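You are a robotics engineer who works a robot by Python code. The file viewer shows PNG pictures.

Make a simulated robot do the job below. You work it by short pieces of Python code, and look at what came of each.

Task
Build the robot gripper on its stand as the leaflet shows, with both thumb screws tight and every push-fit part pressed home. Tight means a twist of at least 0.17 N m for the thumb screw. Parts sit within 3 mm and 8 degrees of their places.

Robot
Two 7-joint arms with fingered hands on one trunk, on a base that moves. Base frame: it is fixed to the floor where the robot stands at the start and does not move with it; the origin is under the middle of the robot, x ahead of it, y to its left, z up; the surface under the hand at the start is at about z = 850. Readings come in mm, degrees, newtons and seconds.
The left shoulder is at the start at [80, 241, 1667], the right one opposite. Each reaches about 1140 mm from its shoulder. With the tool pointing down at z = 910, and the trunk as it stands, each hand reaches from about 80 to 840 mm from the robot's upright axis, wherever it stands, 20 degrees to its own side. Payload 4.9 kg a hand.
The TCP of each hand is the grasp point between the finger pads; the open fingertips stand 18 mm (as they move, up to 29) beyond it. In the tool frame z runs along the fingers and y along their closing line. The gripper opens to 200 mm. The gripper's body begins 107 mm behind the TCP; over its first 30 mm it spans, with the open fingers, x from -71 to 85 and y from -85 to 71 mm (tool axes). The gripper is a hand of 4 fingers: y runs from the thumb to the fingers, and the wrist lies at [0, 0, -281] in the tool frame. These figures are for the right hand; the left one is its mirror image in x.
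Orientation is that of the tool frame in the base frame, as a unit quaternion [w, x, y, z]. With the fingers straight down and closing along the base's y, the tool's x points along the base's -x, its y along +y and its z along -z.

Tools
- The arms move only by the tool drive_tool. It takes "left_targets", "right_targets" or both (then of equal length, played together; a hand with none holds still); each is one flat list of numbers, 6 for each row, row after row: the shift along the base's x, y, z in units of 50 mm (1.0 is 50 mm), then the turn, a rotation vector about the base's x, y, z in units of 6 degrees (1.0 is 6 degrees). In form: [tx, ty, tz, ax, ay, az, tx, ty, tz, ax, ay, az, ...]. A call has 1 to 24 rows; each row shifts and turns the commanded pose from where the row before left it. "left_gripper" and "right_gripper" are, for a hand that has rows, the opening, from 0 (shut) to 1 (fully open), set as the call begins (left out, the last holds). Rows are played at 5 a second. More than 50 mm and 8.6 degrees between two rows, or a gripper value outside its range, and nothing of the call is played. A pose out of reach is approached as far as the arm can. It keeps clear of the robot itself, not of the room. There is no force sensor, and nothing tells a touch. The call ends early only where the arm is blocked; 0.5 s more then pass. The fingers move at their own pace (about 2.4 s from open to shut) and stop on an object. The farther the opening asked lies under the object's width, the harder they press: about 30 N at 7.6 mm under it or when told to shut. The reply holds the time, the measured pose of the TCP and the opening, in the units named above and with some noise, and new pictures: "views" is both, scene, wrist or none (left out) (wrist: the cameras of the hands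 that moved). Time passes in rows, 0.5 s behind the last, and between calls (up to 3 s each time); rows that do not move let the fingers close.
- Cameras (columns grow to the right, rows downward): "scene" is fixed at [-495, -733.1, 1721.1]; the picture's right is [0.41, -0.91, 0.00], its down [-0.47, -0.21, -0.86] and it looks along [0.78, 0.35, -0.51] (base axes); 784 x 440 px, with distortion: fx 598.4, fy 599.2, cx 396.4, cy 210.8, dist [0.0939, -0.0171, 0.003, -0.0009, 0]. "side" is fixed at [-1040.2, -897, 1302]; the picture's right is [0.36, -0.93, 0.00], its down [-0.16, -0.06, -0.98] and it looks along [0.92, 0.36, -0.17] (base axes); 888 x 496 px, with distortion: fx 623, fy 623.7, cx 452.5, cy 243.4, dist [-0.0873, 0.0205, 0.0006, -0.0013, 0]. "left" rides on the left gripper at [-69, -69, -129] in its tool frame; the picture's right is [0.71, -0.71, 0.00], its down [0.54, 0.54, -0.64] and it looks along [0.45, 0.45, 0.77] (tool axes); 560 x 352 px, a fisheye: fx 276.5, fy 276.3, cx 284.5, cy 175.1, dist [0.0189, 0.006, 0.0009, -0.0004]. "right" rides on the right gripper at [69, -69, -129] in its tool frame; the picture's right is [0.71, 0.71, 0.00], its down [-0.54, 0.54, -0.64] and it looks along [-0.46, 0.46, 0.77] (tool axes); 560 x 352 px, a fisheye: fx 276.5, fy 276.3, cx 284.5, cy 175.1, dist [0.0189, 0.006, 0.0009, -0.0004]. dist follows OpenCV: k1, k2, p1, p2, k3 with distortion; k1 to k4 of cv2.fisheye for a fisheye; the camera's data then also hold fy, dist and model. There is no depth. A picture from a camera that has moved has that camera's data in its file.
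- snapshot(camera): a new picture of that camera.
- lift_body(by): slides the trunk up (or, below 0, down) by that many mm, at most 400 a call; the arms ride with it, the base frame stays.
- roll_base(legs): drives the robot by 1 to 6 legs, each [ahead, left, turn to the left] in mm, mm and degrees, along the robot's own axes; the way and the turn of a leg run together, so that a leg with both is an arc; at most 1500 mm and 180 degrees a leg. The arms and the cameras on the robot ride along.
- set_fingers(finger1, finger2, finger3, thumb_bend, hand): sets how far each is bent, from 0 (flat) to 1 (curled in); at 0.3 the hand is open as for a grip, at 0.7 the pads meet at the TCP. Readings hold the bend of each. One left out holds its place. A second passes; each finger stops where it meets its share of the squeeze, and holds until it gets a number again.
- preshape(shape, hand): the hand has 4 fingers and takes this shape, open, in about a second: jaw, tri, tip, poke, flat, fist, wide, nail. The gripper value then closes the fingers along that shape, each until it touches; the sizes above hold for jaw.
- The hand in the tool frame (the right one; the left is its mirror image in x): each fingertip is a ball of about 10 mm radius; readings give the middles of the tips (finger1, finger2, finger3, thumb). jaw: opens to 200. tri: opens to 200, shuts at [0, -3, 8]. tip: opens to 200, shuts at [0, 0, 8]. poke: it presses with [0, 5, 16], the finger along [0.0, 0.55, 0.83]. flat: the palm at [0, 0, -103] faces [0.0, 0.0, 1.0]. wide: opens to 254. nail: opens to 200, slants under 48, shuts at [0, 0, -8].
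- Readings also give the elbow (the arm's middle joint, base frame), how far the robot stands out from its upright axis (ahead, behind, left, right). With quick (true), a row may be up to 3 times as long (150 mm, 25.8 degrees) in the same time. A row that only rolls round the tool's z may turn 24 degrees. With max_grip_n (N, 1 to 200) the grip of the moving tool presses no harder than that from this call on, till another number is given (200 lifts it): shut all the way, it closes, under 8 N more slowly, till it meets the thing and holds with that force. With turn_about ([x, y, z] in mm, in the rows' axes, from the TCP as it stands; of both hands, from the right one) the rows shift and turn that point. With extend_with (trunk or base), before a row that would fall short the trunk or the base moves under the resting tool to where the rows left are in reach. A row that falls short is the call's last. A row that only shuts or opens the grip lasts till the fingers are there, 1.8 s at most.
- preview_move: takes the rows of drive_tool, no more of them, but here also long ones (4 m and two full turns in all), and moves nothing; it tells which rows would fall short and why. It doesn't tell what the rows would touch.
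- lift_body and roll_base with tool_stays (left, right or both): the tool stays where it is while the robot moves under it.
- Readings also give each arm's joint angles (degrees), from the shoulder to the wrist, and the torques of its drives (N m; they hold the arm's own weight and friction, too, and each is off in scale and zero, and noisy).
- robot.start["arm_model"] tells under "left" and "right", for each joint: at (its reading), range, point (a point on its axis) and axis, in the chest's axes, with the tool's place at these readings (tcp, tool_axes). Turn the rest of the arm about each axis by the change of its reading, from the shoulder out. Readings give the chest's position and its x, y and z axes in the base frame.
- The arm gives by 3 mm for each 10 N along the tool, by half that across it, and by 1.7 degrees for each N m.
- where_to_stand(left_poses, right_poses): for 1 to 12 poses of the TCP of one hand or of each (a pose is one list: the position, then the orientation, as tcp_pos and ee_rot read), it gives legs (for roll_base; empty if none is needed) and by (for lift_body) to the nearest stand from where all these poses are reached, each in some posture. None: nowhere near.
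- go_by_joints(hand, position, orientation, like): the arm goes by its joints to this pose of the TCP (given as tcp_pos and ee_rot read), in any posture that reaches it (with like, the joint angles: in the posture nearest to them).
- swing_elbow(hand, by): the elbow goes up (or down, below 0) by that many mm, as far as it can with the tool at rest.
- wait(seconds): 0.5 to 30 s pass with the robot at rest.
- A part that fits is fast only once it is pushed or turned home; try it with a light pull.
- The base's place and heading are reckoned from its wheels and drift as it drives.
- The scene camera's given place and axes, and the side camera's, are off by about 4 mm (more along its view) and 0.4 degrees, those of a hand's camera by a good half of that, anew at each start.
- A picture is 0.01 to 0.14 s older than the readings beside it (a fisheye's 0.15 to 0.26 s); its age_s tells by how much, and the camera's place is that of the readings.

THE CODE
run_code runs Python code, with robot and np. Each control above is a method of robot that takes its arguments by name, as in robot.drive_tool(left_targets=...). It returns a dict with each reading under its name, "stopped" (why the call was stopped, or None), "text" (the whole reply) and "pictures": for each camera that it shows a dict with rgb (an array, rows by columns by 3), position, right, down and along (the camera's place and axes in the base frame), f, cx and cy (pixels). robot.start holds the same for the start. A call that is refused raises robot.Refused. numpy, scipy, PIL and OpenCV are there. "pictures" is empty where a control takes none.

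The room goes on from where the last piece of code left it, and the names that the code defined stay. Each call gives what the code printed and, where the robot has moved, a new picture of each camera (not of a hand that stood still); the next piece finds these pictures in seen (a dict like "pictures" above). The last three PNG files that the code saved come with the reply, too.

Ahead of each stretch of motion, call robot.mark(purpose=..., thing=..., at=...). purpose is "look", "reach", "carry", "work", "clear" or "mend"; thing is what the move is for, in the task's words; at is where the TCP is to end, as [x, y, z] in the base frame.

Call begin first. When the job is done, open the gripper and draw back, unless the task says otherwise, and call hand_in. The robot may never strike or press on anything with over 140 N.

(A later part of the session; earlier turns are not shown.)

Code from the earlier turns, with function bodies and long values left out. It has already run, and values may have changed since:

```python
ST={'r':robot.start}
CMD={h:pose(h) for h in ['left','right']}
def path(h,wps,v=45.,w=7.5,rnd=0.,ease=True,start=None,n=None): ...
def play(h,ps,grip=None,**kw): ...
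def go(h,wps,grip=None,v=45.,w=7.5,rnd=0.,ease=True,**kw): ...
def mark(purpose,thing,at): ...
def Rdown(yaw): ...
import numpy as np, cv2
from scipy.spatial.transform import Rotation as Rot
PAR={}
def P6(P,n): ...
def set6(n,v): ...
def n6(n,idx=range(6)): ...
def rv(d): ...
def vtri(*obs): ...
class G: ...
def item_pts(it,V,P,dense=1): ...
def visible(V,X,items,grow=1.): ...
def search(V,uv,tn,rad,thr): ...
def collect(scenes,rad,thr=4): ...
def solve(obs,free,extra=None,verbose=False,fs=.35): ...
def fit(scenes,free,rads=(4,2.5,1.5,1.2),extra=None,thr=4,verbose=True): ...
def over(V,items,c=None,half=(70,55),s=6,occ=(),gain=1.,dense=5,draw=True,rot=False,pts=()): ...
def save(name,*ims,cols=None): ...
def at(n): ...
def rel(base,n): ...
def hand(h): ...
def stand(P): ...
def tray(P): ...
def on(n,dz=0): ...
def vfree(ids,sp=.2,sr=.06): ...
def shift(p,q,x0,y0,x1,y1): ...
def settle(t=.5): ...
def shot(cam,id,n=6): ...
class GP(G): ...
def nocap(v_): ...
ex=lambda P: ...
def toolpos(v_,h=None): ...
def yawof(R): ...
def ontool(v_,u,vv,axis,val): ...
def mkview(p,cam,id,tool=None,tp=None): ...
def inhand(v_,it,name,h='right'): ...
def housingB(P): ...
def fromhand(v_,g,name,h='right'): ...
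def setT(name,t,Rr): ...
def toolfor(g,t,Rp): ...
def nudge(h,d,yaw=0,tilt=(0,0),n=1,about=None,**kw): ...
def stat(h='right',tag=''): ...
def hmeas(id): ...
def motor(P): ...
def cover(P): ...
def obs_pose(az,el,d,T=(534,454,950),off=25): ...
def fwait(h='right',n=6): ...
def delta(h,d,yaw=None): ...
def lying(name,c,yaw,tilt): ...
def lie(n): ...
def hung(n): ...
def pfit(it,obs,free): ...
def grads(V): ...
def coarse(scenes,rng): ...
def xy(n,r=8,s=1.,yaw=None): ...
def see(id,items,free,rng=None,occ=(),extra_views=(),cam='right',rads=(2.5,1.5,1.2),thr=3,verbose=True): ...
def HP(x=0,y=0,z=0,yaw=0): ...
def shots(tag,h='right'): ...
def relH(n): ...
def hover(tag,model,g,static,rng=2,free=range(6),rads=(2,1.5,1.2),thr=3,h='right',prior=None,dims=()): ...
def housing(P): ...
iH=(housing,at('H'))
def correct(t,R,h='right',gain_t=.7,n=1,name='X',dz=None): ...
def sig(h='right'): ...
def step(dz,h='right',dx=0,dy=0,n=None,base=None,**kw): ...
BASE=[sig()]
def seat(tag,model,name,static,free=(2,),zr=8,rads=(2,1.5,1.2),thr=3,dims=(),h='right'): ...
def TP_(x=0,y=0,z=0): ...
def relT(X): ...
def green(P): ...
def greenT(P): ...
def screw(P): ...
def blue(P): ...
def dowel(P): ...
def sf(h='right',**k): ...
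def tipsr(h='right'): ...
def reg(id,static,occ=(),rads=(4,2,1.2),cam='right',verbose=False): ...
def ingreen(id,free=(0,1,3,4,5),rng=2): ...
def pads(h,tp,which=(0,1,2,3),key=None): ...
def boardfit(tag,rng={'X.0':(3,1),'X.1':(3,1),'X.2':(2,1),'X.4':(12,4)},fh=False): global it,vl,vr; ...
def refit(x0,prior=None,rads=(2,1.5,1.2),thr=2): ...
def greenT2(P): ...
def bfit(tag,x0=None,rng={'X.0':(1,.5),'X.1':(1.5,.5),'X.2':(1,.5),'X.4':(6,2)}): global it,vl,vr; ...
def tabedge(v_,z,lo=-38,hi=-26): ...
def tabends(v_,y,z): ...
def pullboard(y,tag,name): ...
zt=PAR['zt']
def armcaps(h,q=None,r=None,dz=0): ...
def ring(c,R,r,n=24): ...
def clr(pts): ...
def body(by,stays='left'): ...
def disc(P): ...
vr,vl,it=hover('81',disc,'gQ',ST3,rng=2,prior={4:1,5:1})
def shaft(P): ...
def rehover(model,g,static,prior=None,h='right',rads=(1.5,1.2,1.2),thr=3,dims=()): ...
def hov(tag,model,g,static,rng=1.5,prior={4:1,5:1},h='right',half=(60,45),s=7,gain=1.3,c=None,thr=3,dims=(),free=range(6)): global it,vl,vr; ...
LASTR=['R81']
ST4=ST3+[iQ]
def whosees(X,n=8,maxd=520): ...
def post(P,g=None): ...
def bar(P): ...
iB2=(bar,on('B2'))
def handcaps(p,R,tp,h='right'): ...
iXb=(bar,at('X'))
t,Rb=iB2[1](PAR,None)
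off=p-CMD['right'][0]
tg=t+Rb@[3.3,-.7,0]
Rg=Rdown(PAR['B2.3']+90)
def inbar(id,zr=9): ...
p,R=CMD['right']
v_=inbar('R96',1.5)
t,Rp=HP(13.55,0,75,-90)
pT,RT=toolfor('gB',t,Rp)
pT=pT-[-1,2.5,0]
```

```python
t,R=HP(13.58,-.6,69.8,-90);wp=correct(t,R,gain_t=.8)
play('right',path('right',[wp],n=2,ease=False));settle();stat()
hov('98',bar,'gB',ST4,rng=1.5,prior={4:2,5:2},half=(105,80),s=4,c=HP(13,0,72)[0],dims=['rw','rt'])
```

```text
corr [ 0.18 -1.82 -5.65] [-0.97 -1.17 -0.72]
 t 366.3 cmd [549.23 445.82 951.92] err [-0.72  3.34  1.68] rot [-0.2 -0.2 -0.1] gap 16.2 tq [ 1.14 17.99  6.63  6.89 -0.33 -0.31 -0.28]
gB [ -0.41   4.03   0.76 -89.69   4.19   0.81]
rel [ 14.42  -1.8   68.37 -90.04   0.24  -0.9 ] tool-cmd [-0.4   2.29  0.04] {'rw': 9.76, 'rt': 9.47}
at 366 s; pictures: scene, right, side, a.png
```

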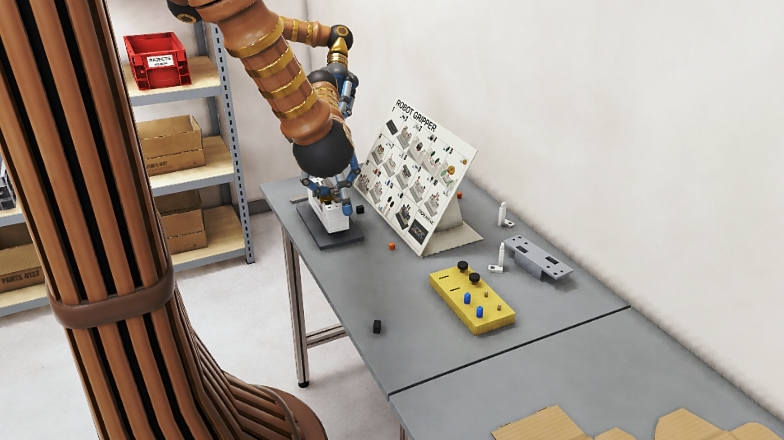

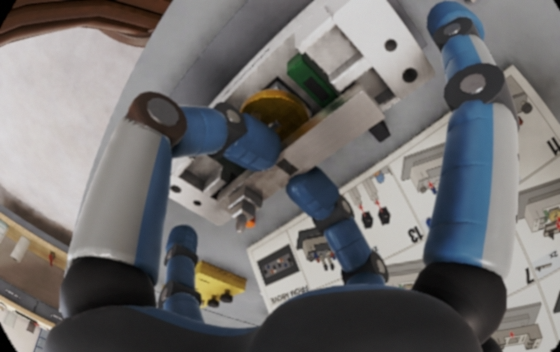

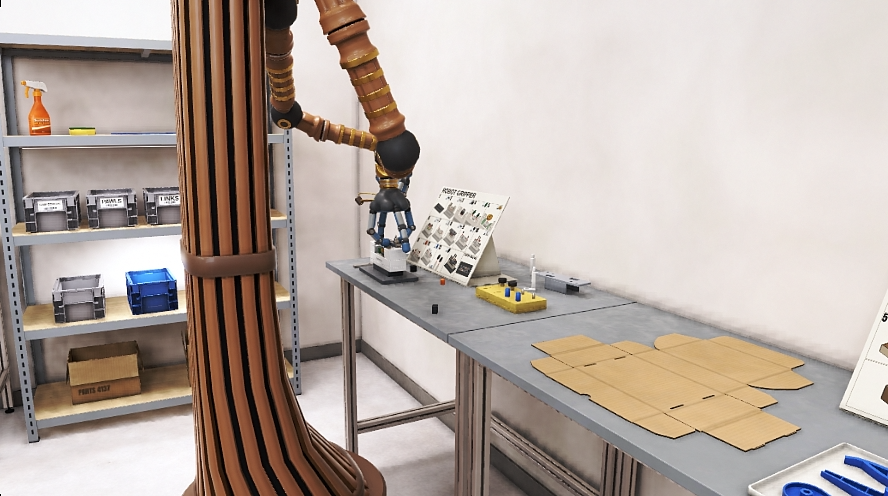

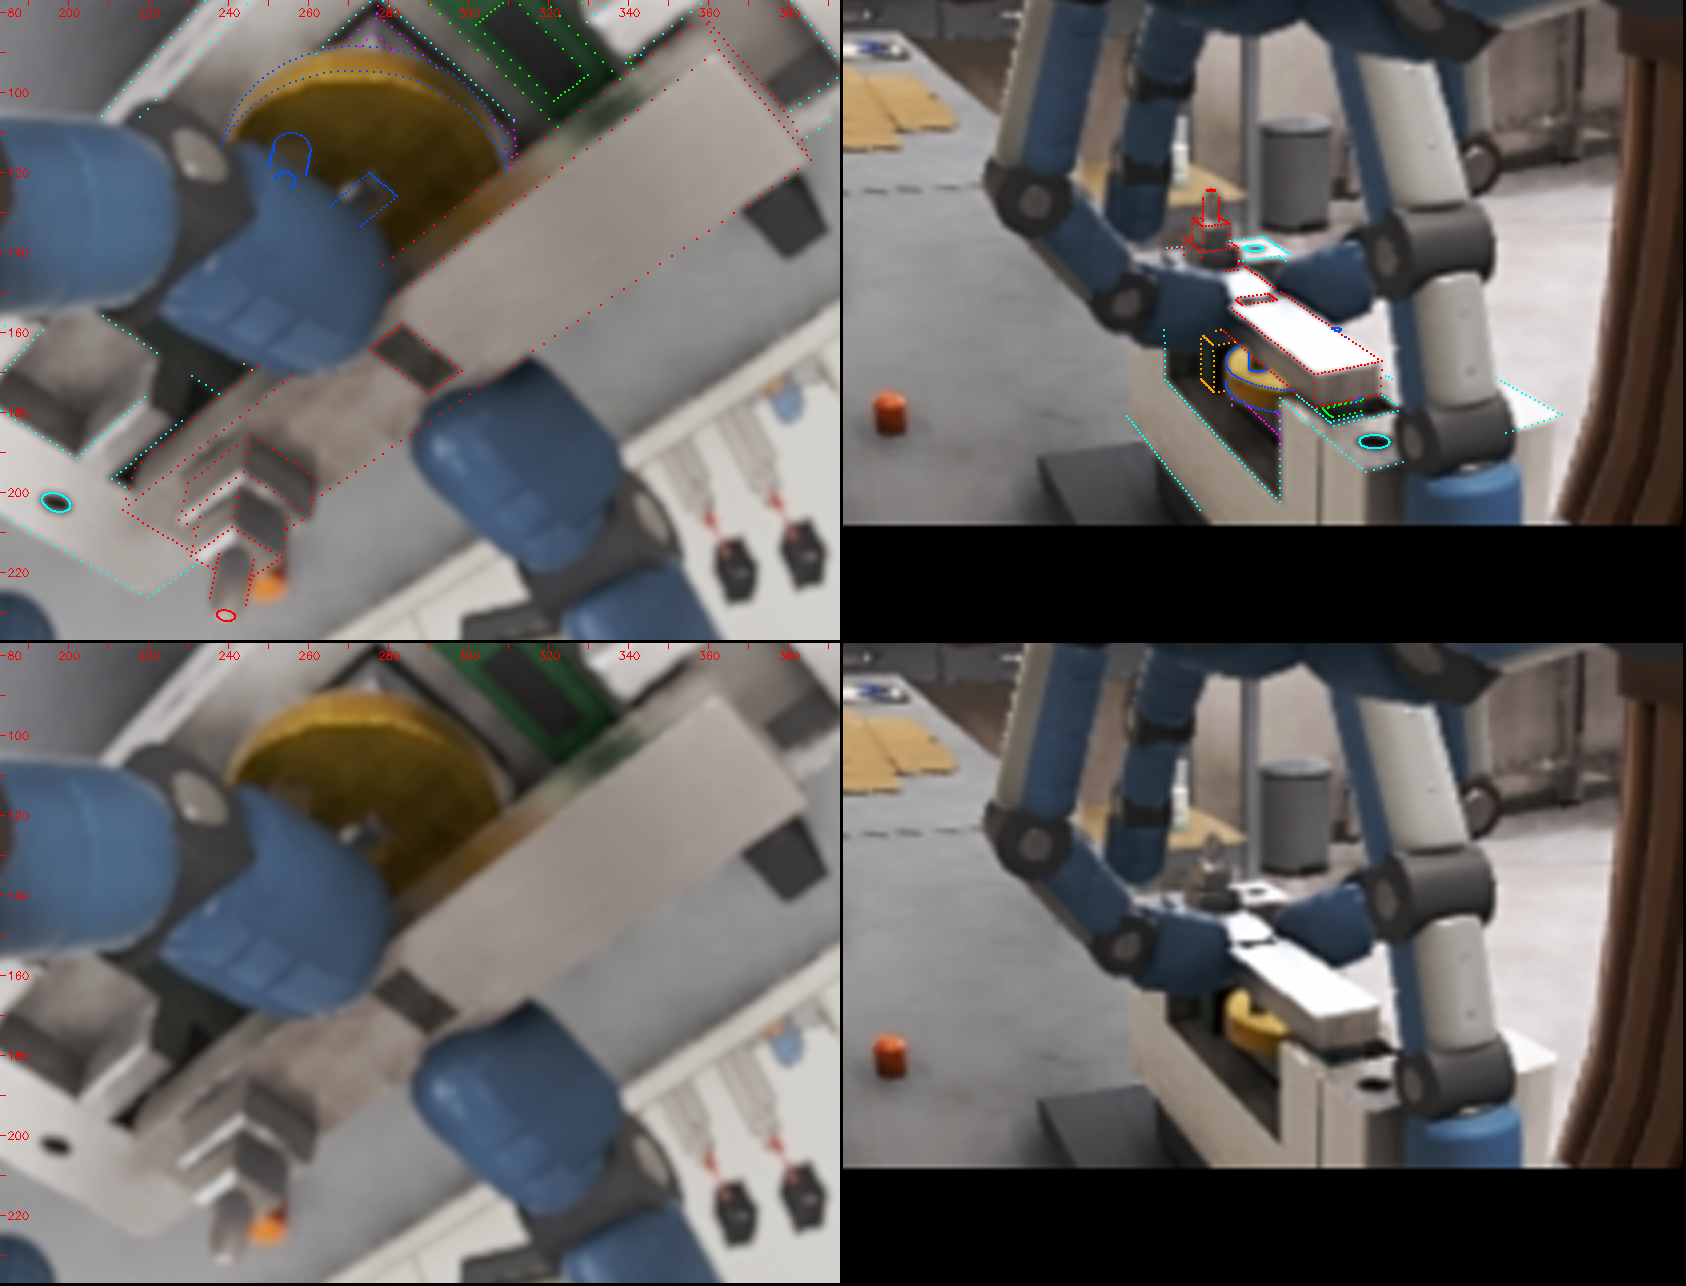

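```python
nudge('right',[-.8,1.1,0.],n=1);settle();stat()
hov('99',bar,'gB',ST4,rng=1.,prior={4:2,5:2},half=(105,80),s=4,c=HP(13,0,72)[0])
save('b.png',over(vl,[it,iH],c=HP(13,58,68)[0],half=(25,20),s=16,rot=True),over(vl,[it,iH],c=HP(13,58,68)[0],half=(25,20),s=16,rot=True,draw=False))
```

```text
t 367.2 cmd [548.43 446.92 951.92] err [-1.56  3.73  2.48] rot [-0.2 -0.2 -0.1] gap 16.2 tq [ 0.52 17.19  6.5   7.31 -0.3  -0.41 -0.27]
gB [ -0.24   3.52   0.67 -90.93   4.37   0.71]
rel [ 14.02  -1.04  67.88 -91.28   0.41  -1.  ] tool-cmd [-0.15  2.47 -0.4 ] {}
at 367 s; pictures: scene, side, a.png, b.png
```

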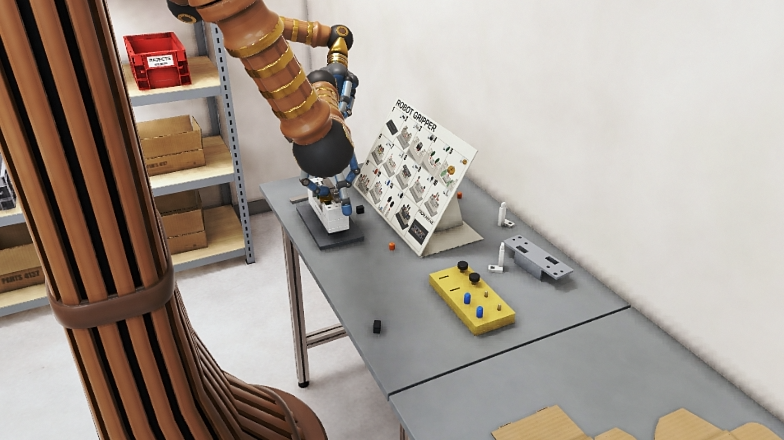

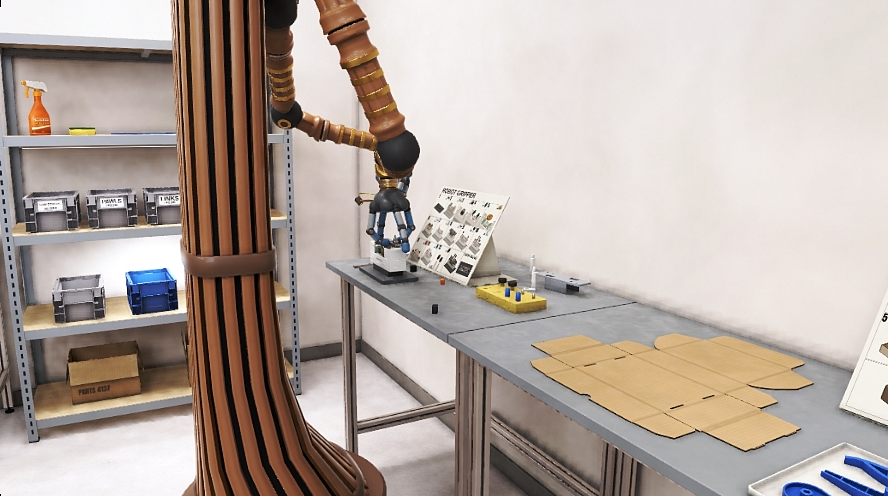

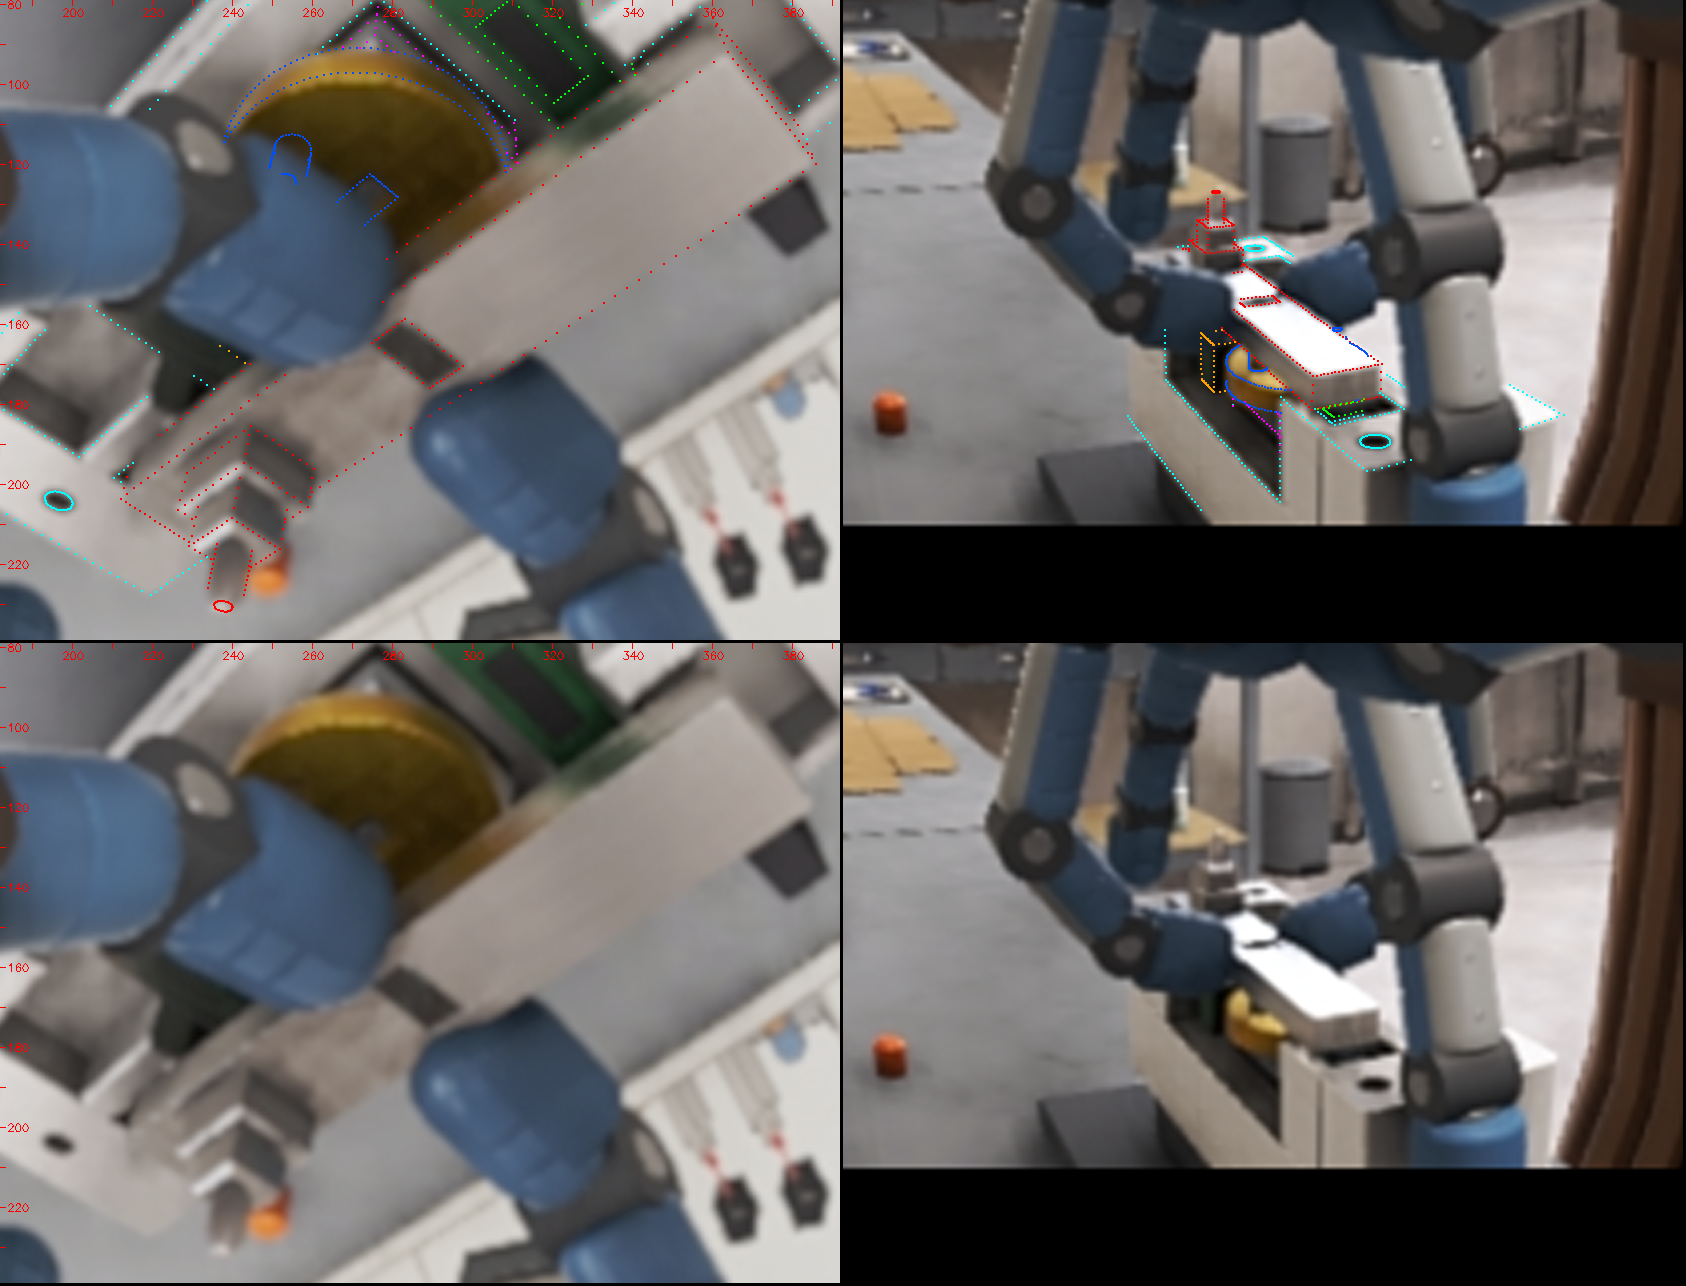

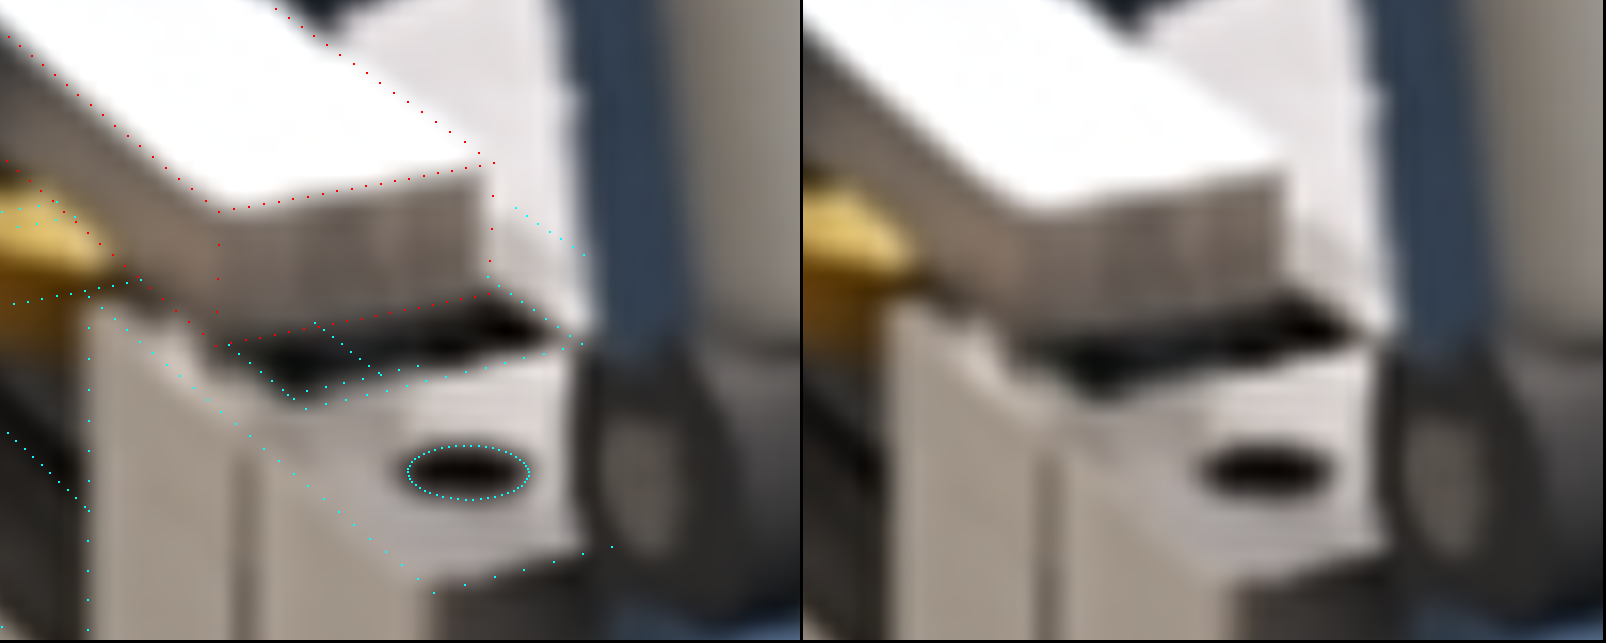

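```python
p,R=CMD['right']
t,Rp=HP(13.58,-.6,70.2,-90);wp=correct(t,Rp,gain_t=0.)
play('right',[(p+[0,0,3.5],R),(wp[0]+[0,0,1.5],wp[1]),wp]);settle();stat()
hov('100',bar,'gB',ST4,rng={**xy('X',1,.5),'X.3':(1.5,.5)},prior={4:2,5:2},half=(105,80),s=4,c=HP(13,0,72)[0])
save('b.png',over(vl,[it,iH],c=HP(13,58,68)[0],half=(25,20),s=16,rot=True),over(vr,[it,iH],c=HP(13,-50,68)[0],half=(25,20),s=16))
```

```text
corr [-0.44  0.45  2.32] [-0.41  1.    1.28]
 t 368.7 cmd [548.13 447.38 954.25] err [-0.31  2.77 -0.65] rot [-0.3 -0.1 -0.3] gap 16.2 tq [ 0.97 17.84  6.9   7.05 -0.37 -0.31 -0.22]
gB [ -0.34   3.71   0.76 -91.36   4.84   0.89]
rel [ 13.39   0.15  68.73 -90.66   0.8   -0.7 ] tool-cmd [-0.3   3.02 -1.94] {}
at 369 s; pictures: scene, side, a.png, b.png
```

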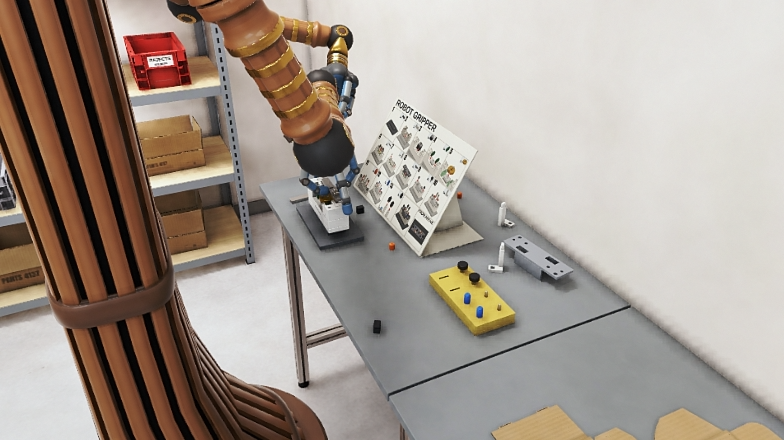

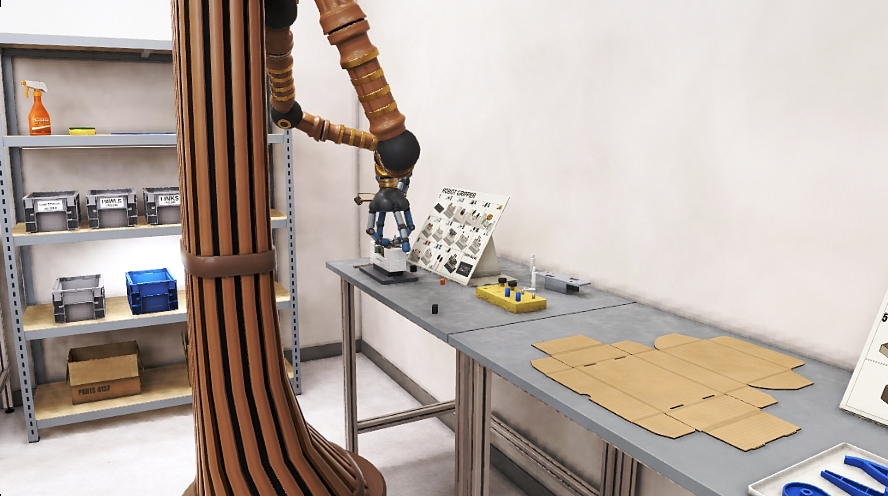

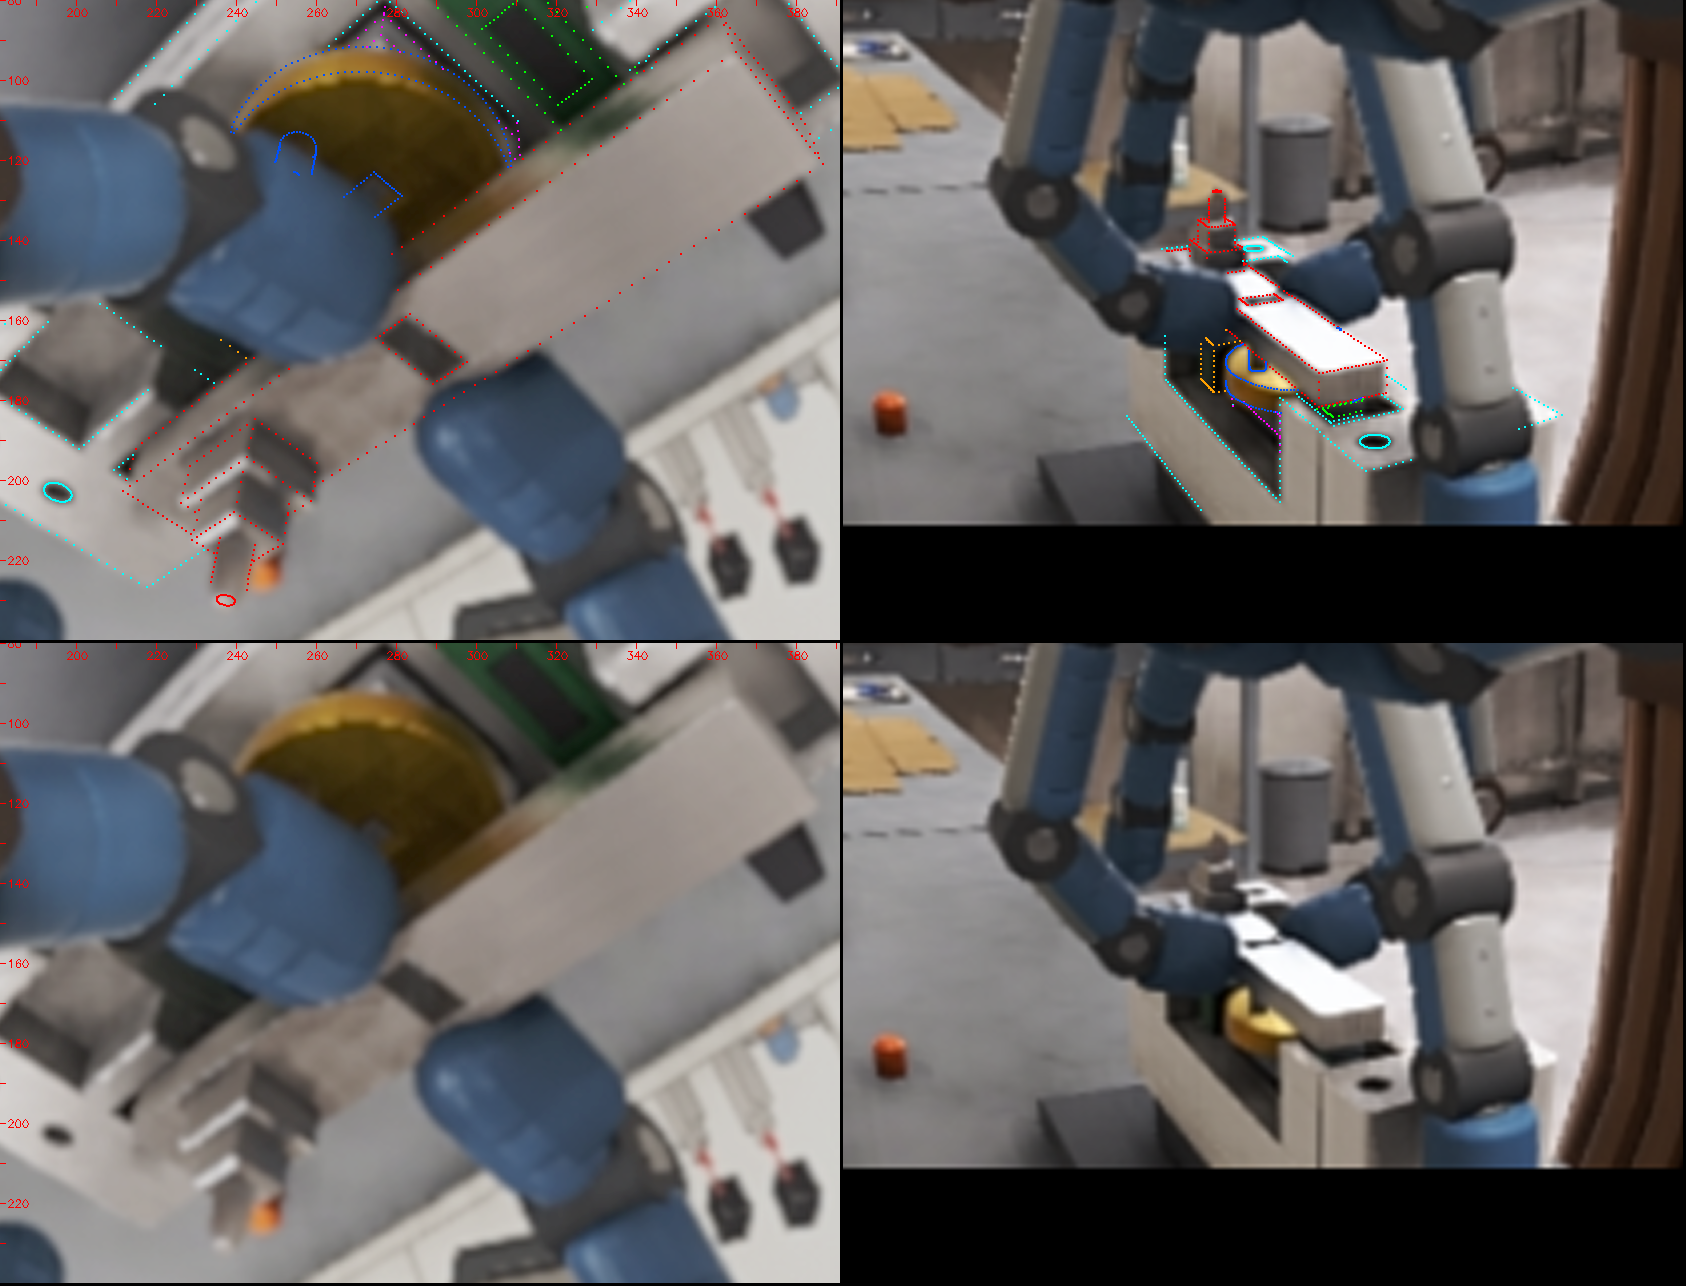

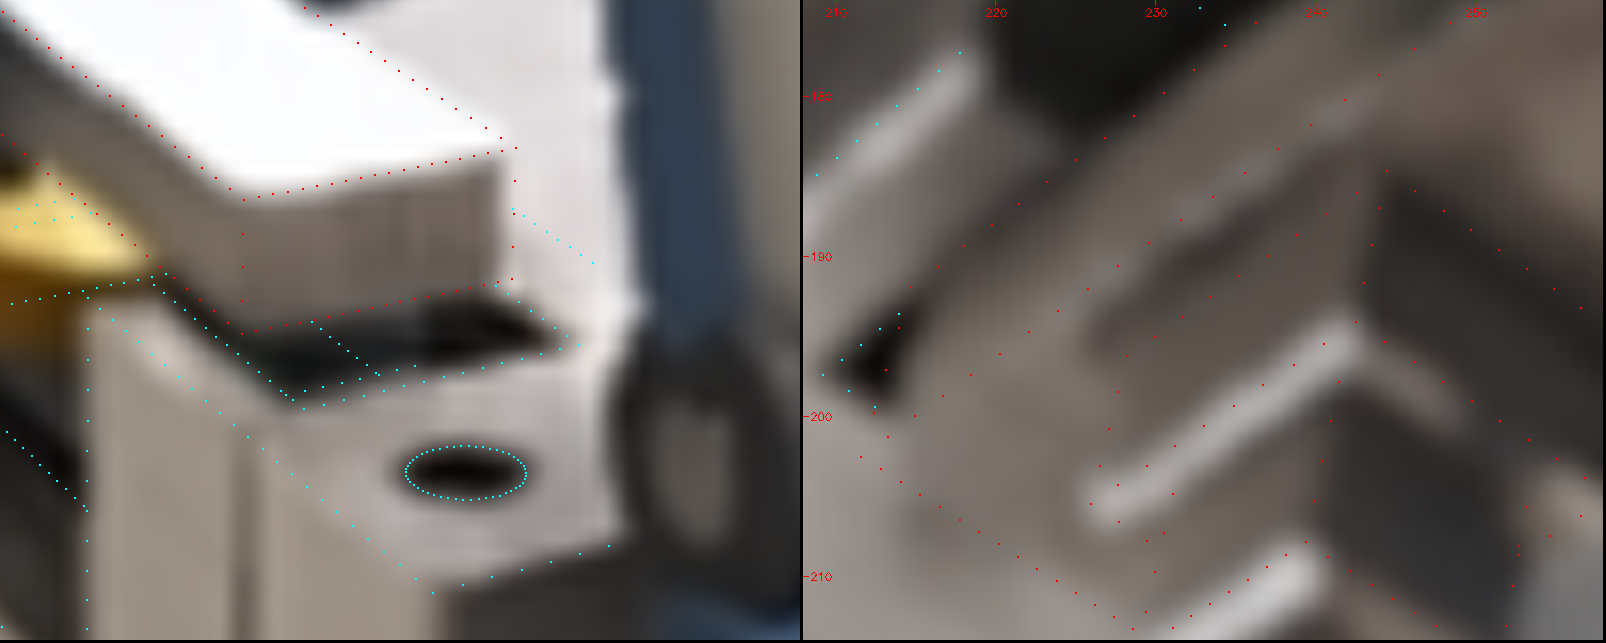

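```python
p,R=CMD['right'];R2=rv([0,0,.8])@R
play('right',[(p+[.15,-.4,.5],R2),(p+[.15,-.6,-2],R2)]);BASE[0]=sig();step(-4,n=2);settle();stat()
hov('101',bar,'gB',ST4,rng={**xy('X',1,.5),'X.3':(1.5,.5),'X.2':(2,1),'X.4':(4,1)},prior={4:3,5:2},half=(105,80),s=4,c=HP(13,0,72)[0])
save('b.png',over(vl,[it,iH],c=HP(13,58,68)[0],half=(25,20),s=16,rot=True),over(vr,[it,iH],c=HP(13,-50,68)[0],half=(25,20),s=16))
```

```text
cmdz 948.2 z 947.9 yield -0.3 F -0.8 gap 16.2 xyerr [-1.72  1.92] tips [ 0.6 16.1 -8.7] [  0.1 -17.8  -8.9]
 t 370.8 cmd [548.28 446.78 948.25] err [-1.79  1.99 -0.25] rot [-0.3 -0.1 -0.1] gap 16.2 tq [ 0.51 16.93  6.63  7.16 -0.19 -0.33 -0.31]
gB [ -0.38   3.96   0.69 -91.93   4.72   1.17]
rel [ 12.91  -0.9   63.24 -90.33   0.65  -0.31] tool-cmd [-0.84  2.34 -1.34] {}
at 371 s; pictures: scene, right, side, a.png, b.png
```

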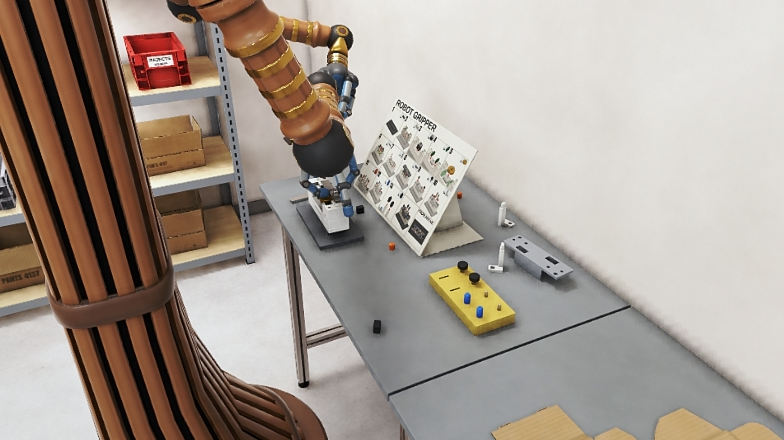

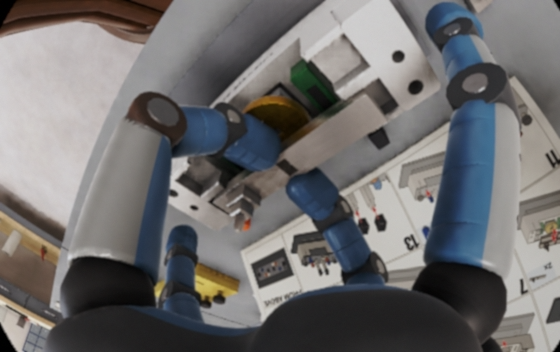

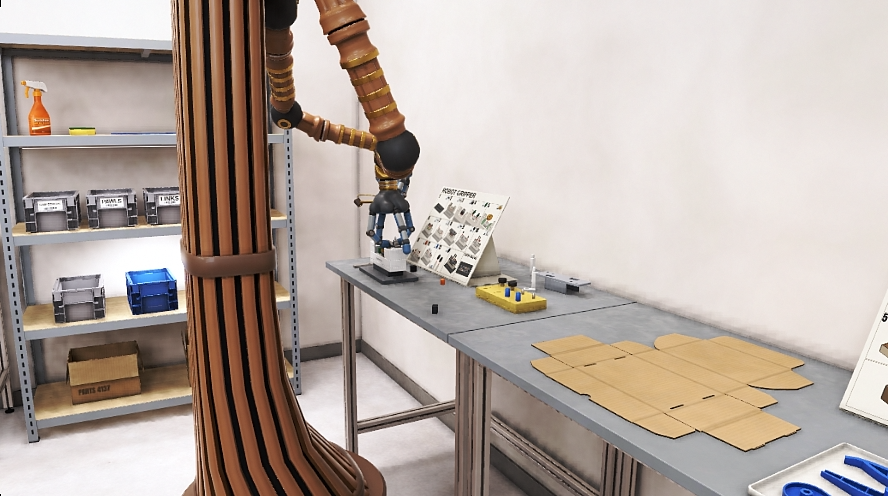

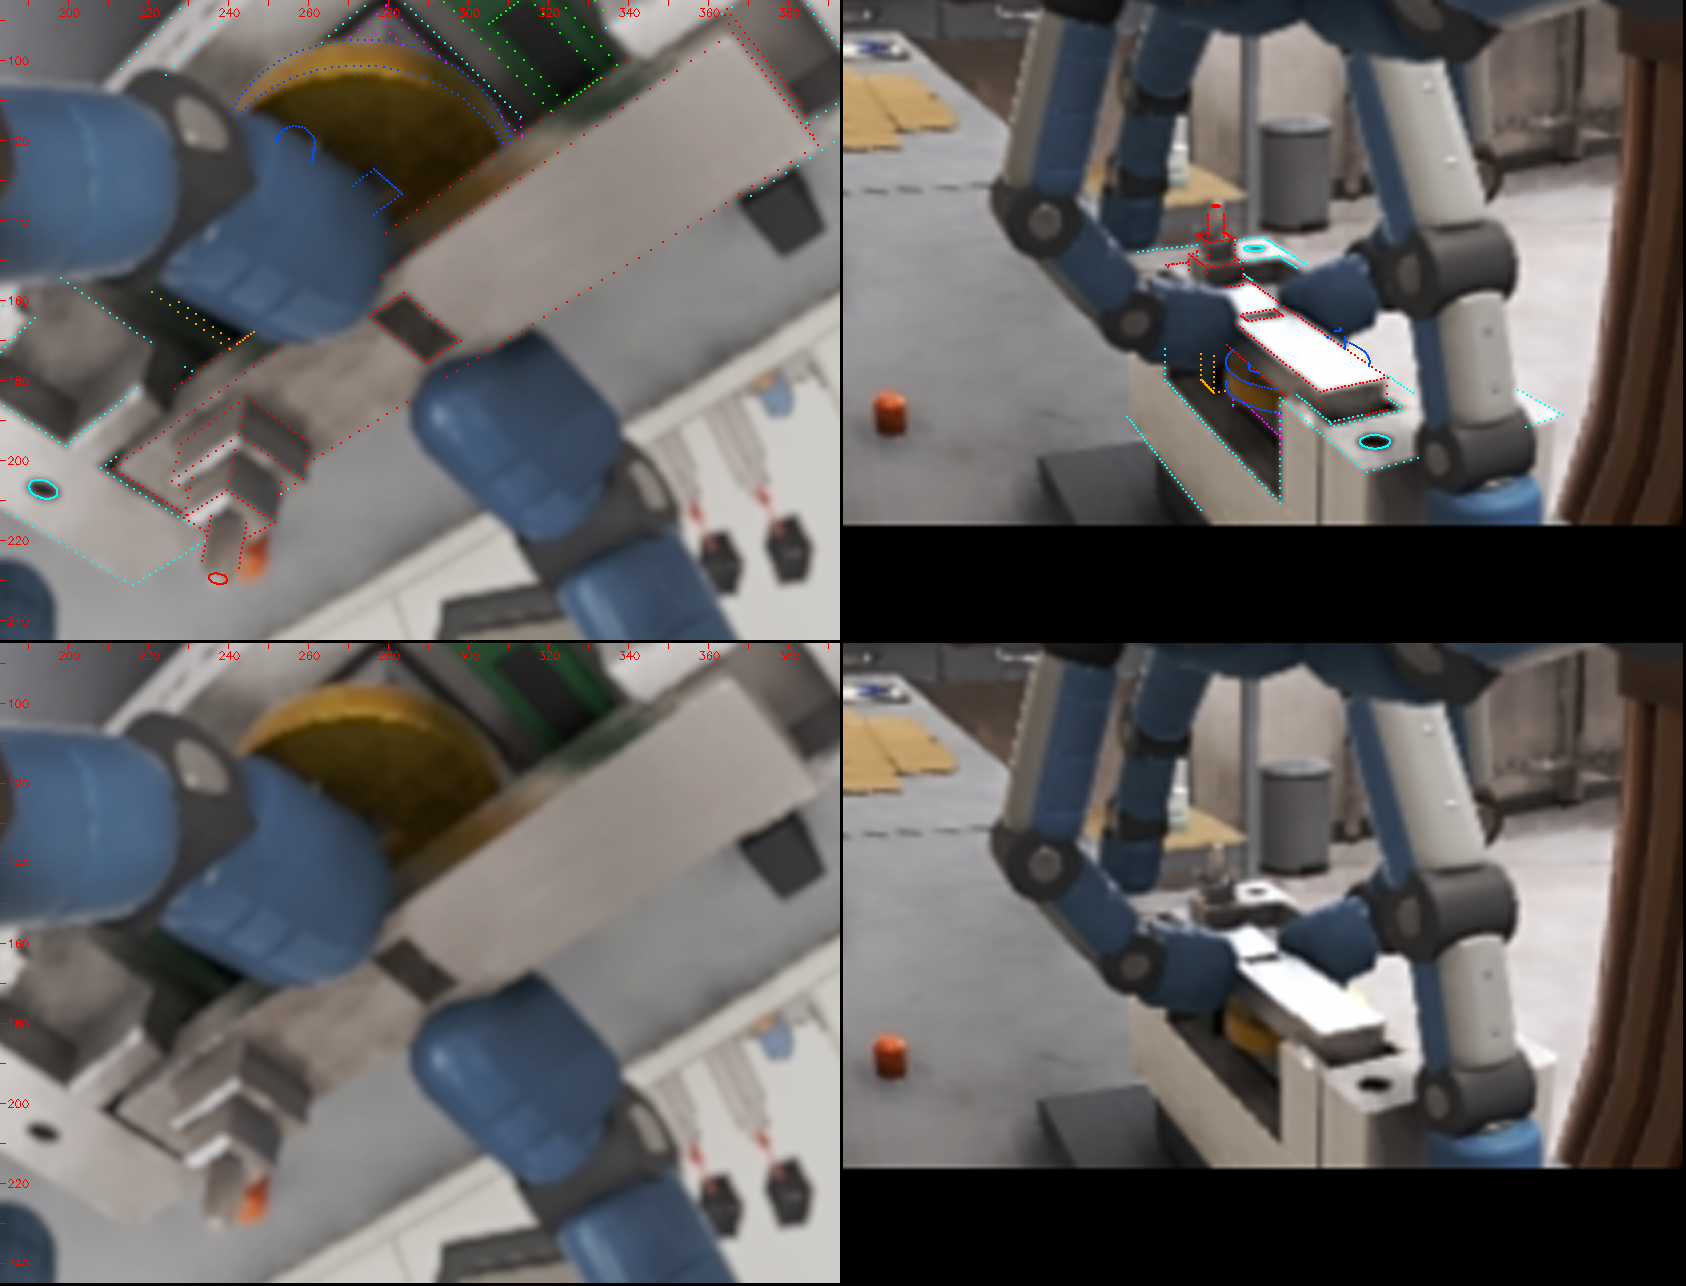

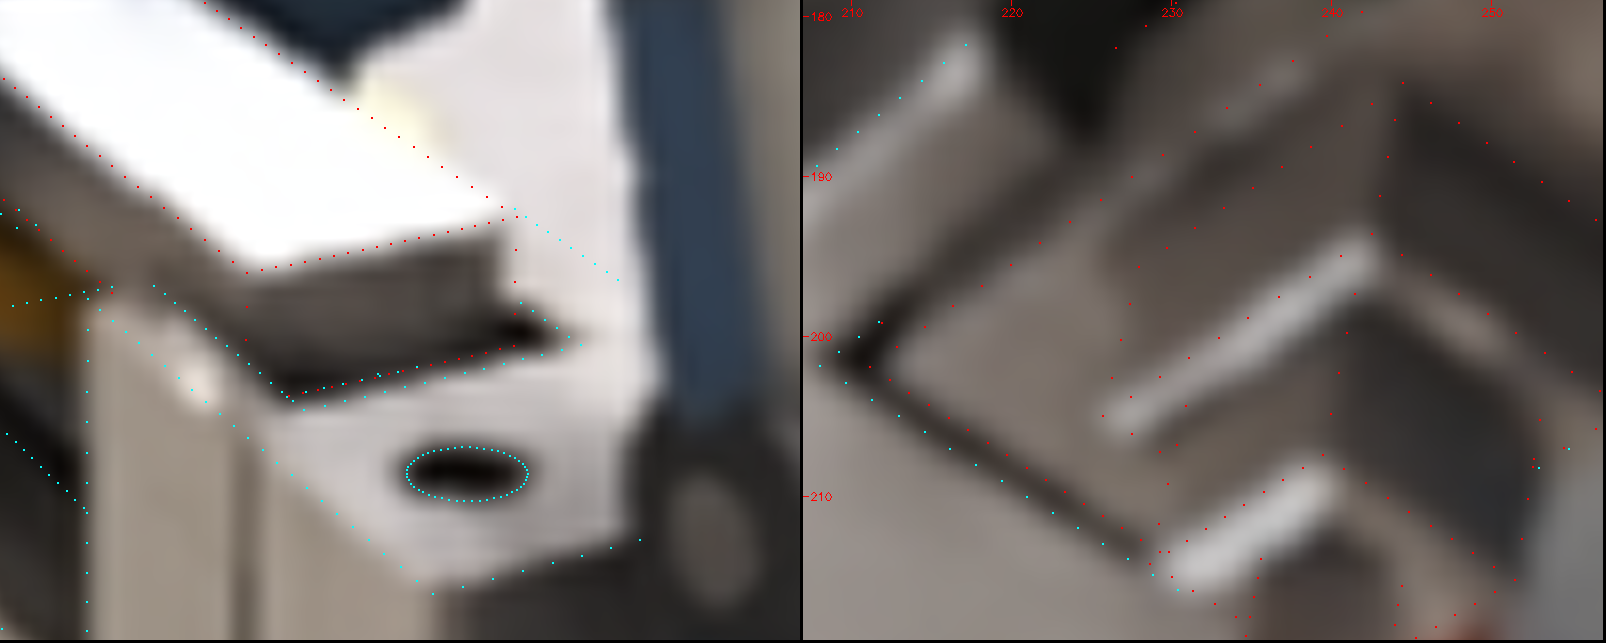

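```python
step(-1.5,dx=.5,dy=.3,n=1)
play('right',[CMD['right']]*2,grip=25/200,max_grip_n=200);fwait();tipsr()
mark('clear','slider',CMD['right'][0]+[0,0,30])
p,R=CMD['right'];go('right',[(p+[0,0,30],Rdown(0))],v=15,ease=False);settle()
set6('BB',[13.55,-.6,57,-90,0,0]);iBB=(bar,rel(at('H'),'BB'))
def seat2(tag,it_,name,static,free=(0,1,2,3),rng=None,dims=(),half=(105,80),s=4,c=None,thr=3,h='right'):
    global vr,vl
    vr,vl=shots(tag,h);set6('v_'+vr['id'],P6(PAR,'v_'+LASTR[0])*[0,0,0,0,0,1]);LASTR[0]=vr['id'];vf=vfree([vr['id'],vl['id']],1.5,.3)
    fit([(vr,static,[it_]),(vl,static,[it_])],vf,rads=(3.5,2,1.3),verbose=False)
    if rng: coarse([(vr,[it_],static),(vl,[it_],static)],{name+'.%d'%i:r for i,r in rng.items()})
    fit([(vr,static+[it_]),(vl,static+[it_])],vf+n6(name,free)+list(dims),rads=(2,1.5,1.2),thr=thr,verbose=False);p,Rt=toolpos(vr)
    print(name,P6(PAR,name),{d:round(PAR[d],2) for d in dims},'tool-cmd',p-CMD['right'][0])
    k=dict(half=half,s=s,c=c)
    save('a.png',over(vr,[it_]+static,gain=1.3,**k),over(vl,[it_]+static,rot=True,**k),over(vr,[it_]+static,draw=False,gain=1.3,**k),over(vl,[it_]+static,rot=True,draw=False,**k),cols=2)
seat2('102',iBB,'BB',ST4,free=(0,1,2,3,4),rng={2:(7,.5)},c=HP(13,0,65)[0])
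```

```text
cmdz 946.7 z 948.2 yield 1.5 F 1.4 gap 16.1 xyerr [-2.2   2.68] tips [ 0.6 16.1 -8.7] [  0.1 -17.8  -8.9]
[[116.5, 0.4, 5.3], [0.0, 21.0, -9.1], [-117.0, -0.7, 5.2], [-0.6, -20.8, -8.1]] [0.25, 0.72, 0.25, 0.6] 25.7
BB [ 13.91  -0.74  57.72 -89.92  -0.37   0.  ] {} tool-cmd [-0.25  2.34 -0.33]
at 375 s; pictures: scene, right, side, a.png
```

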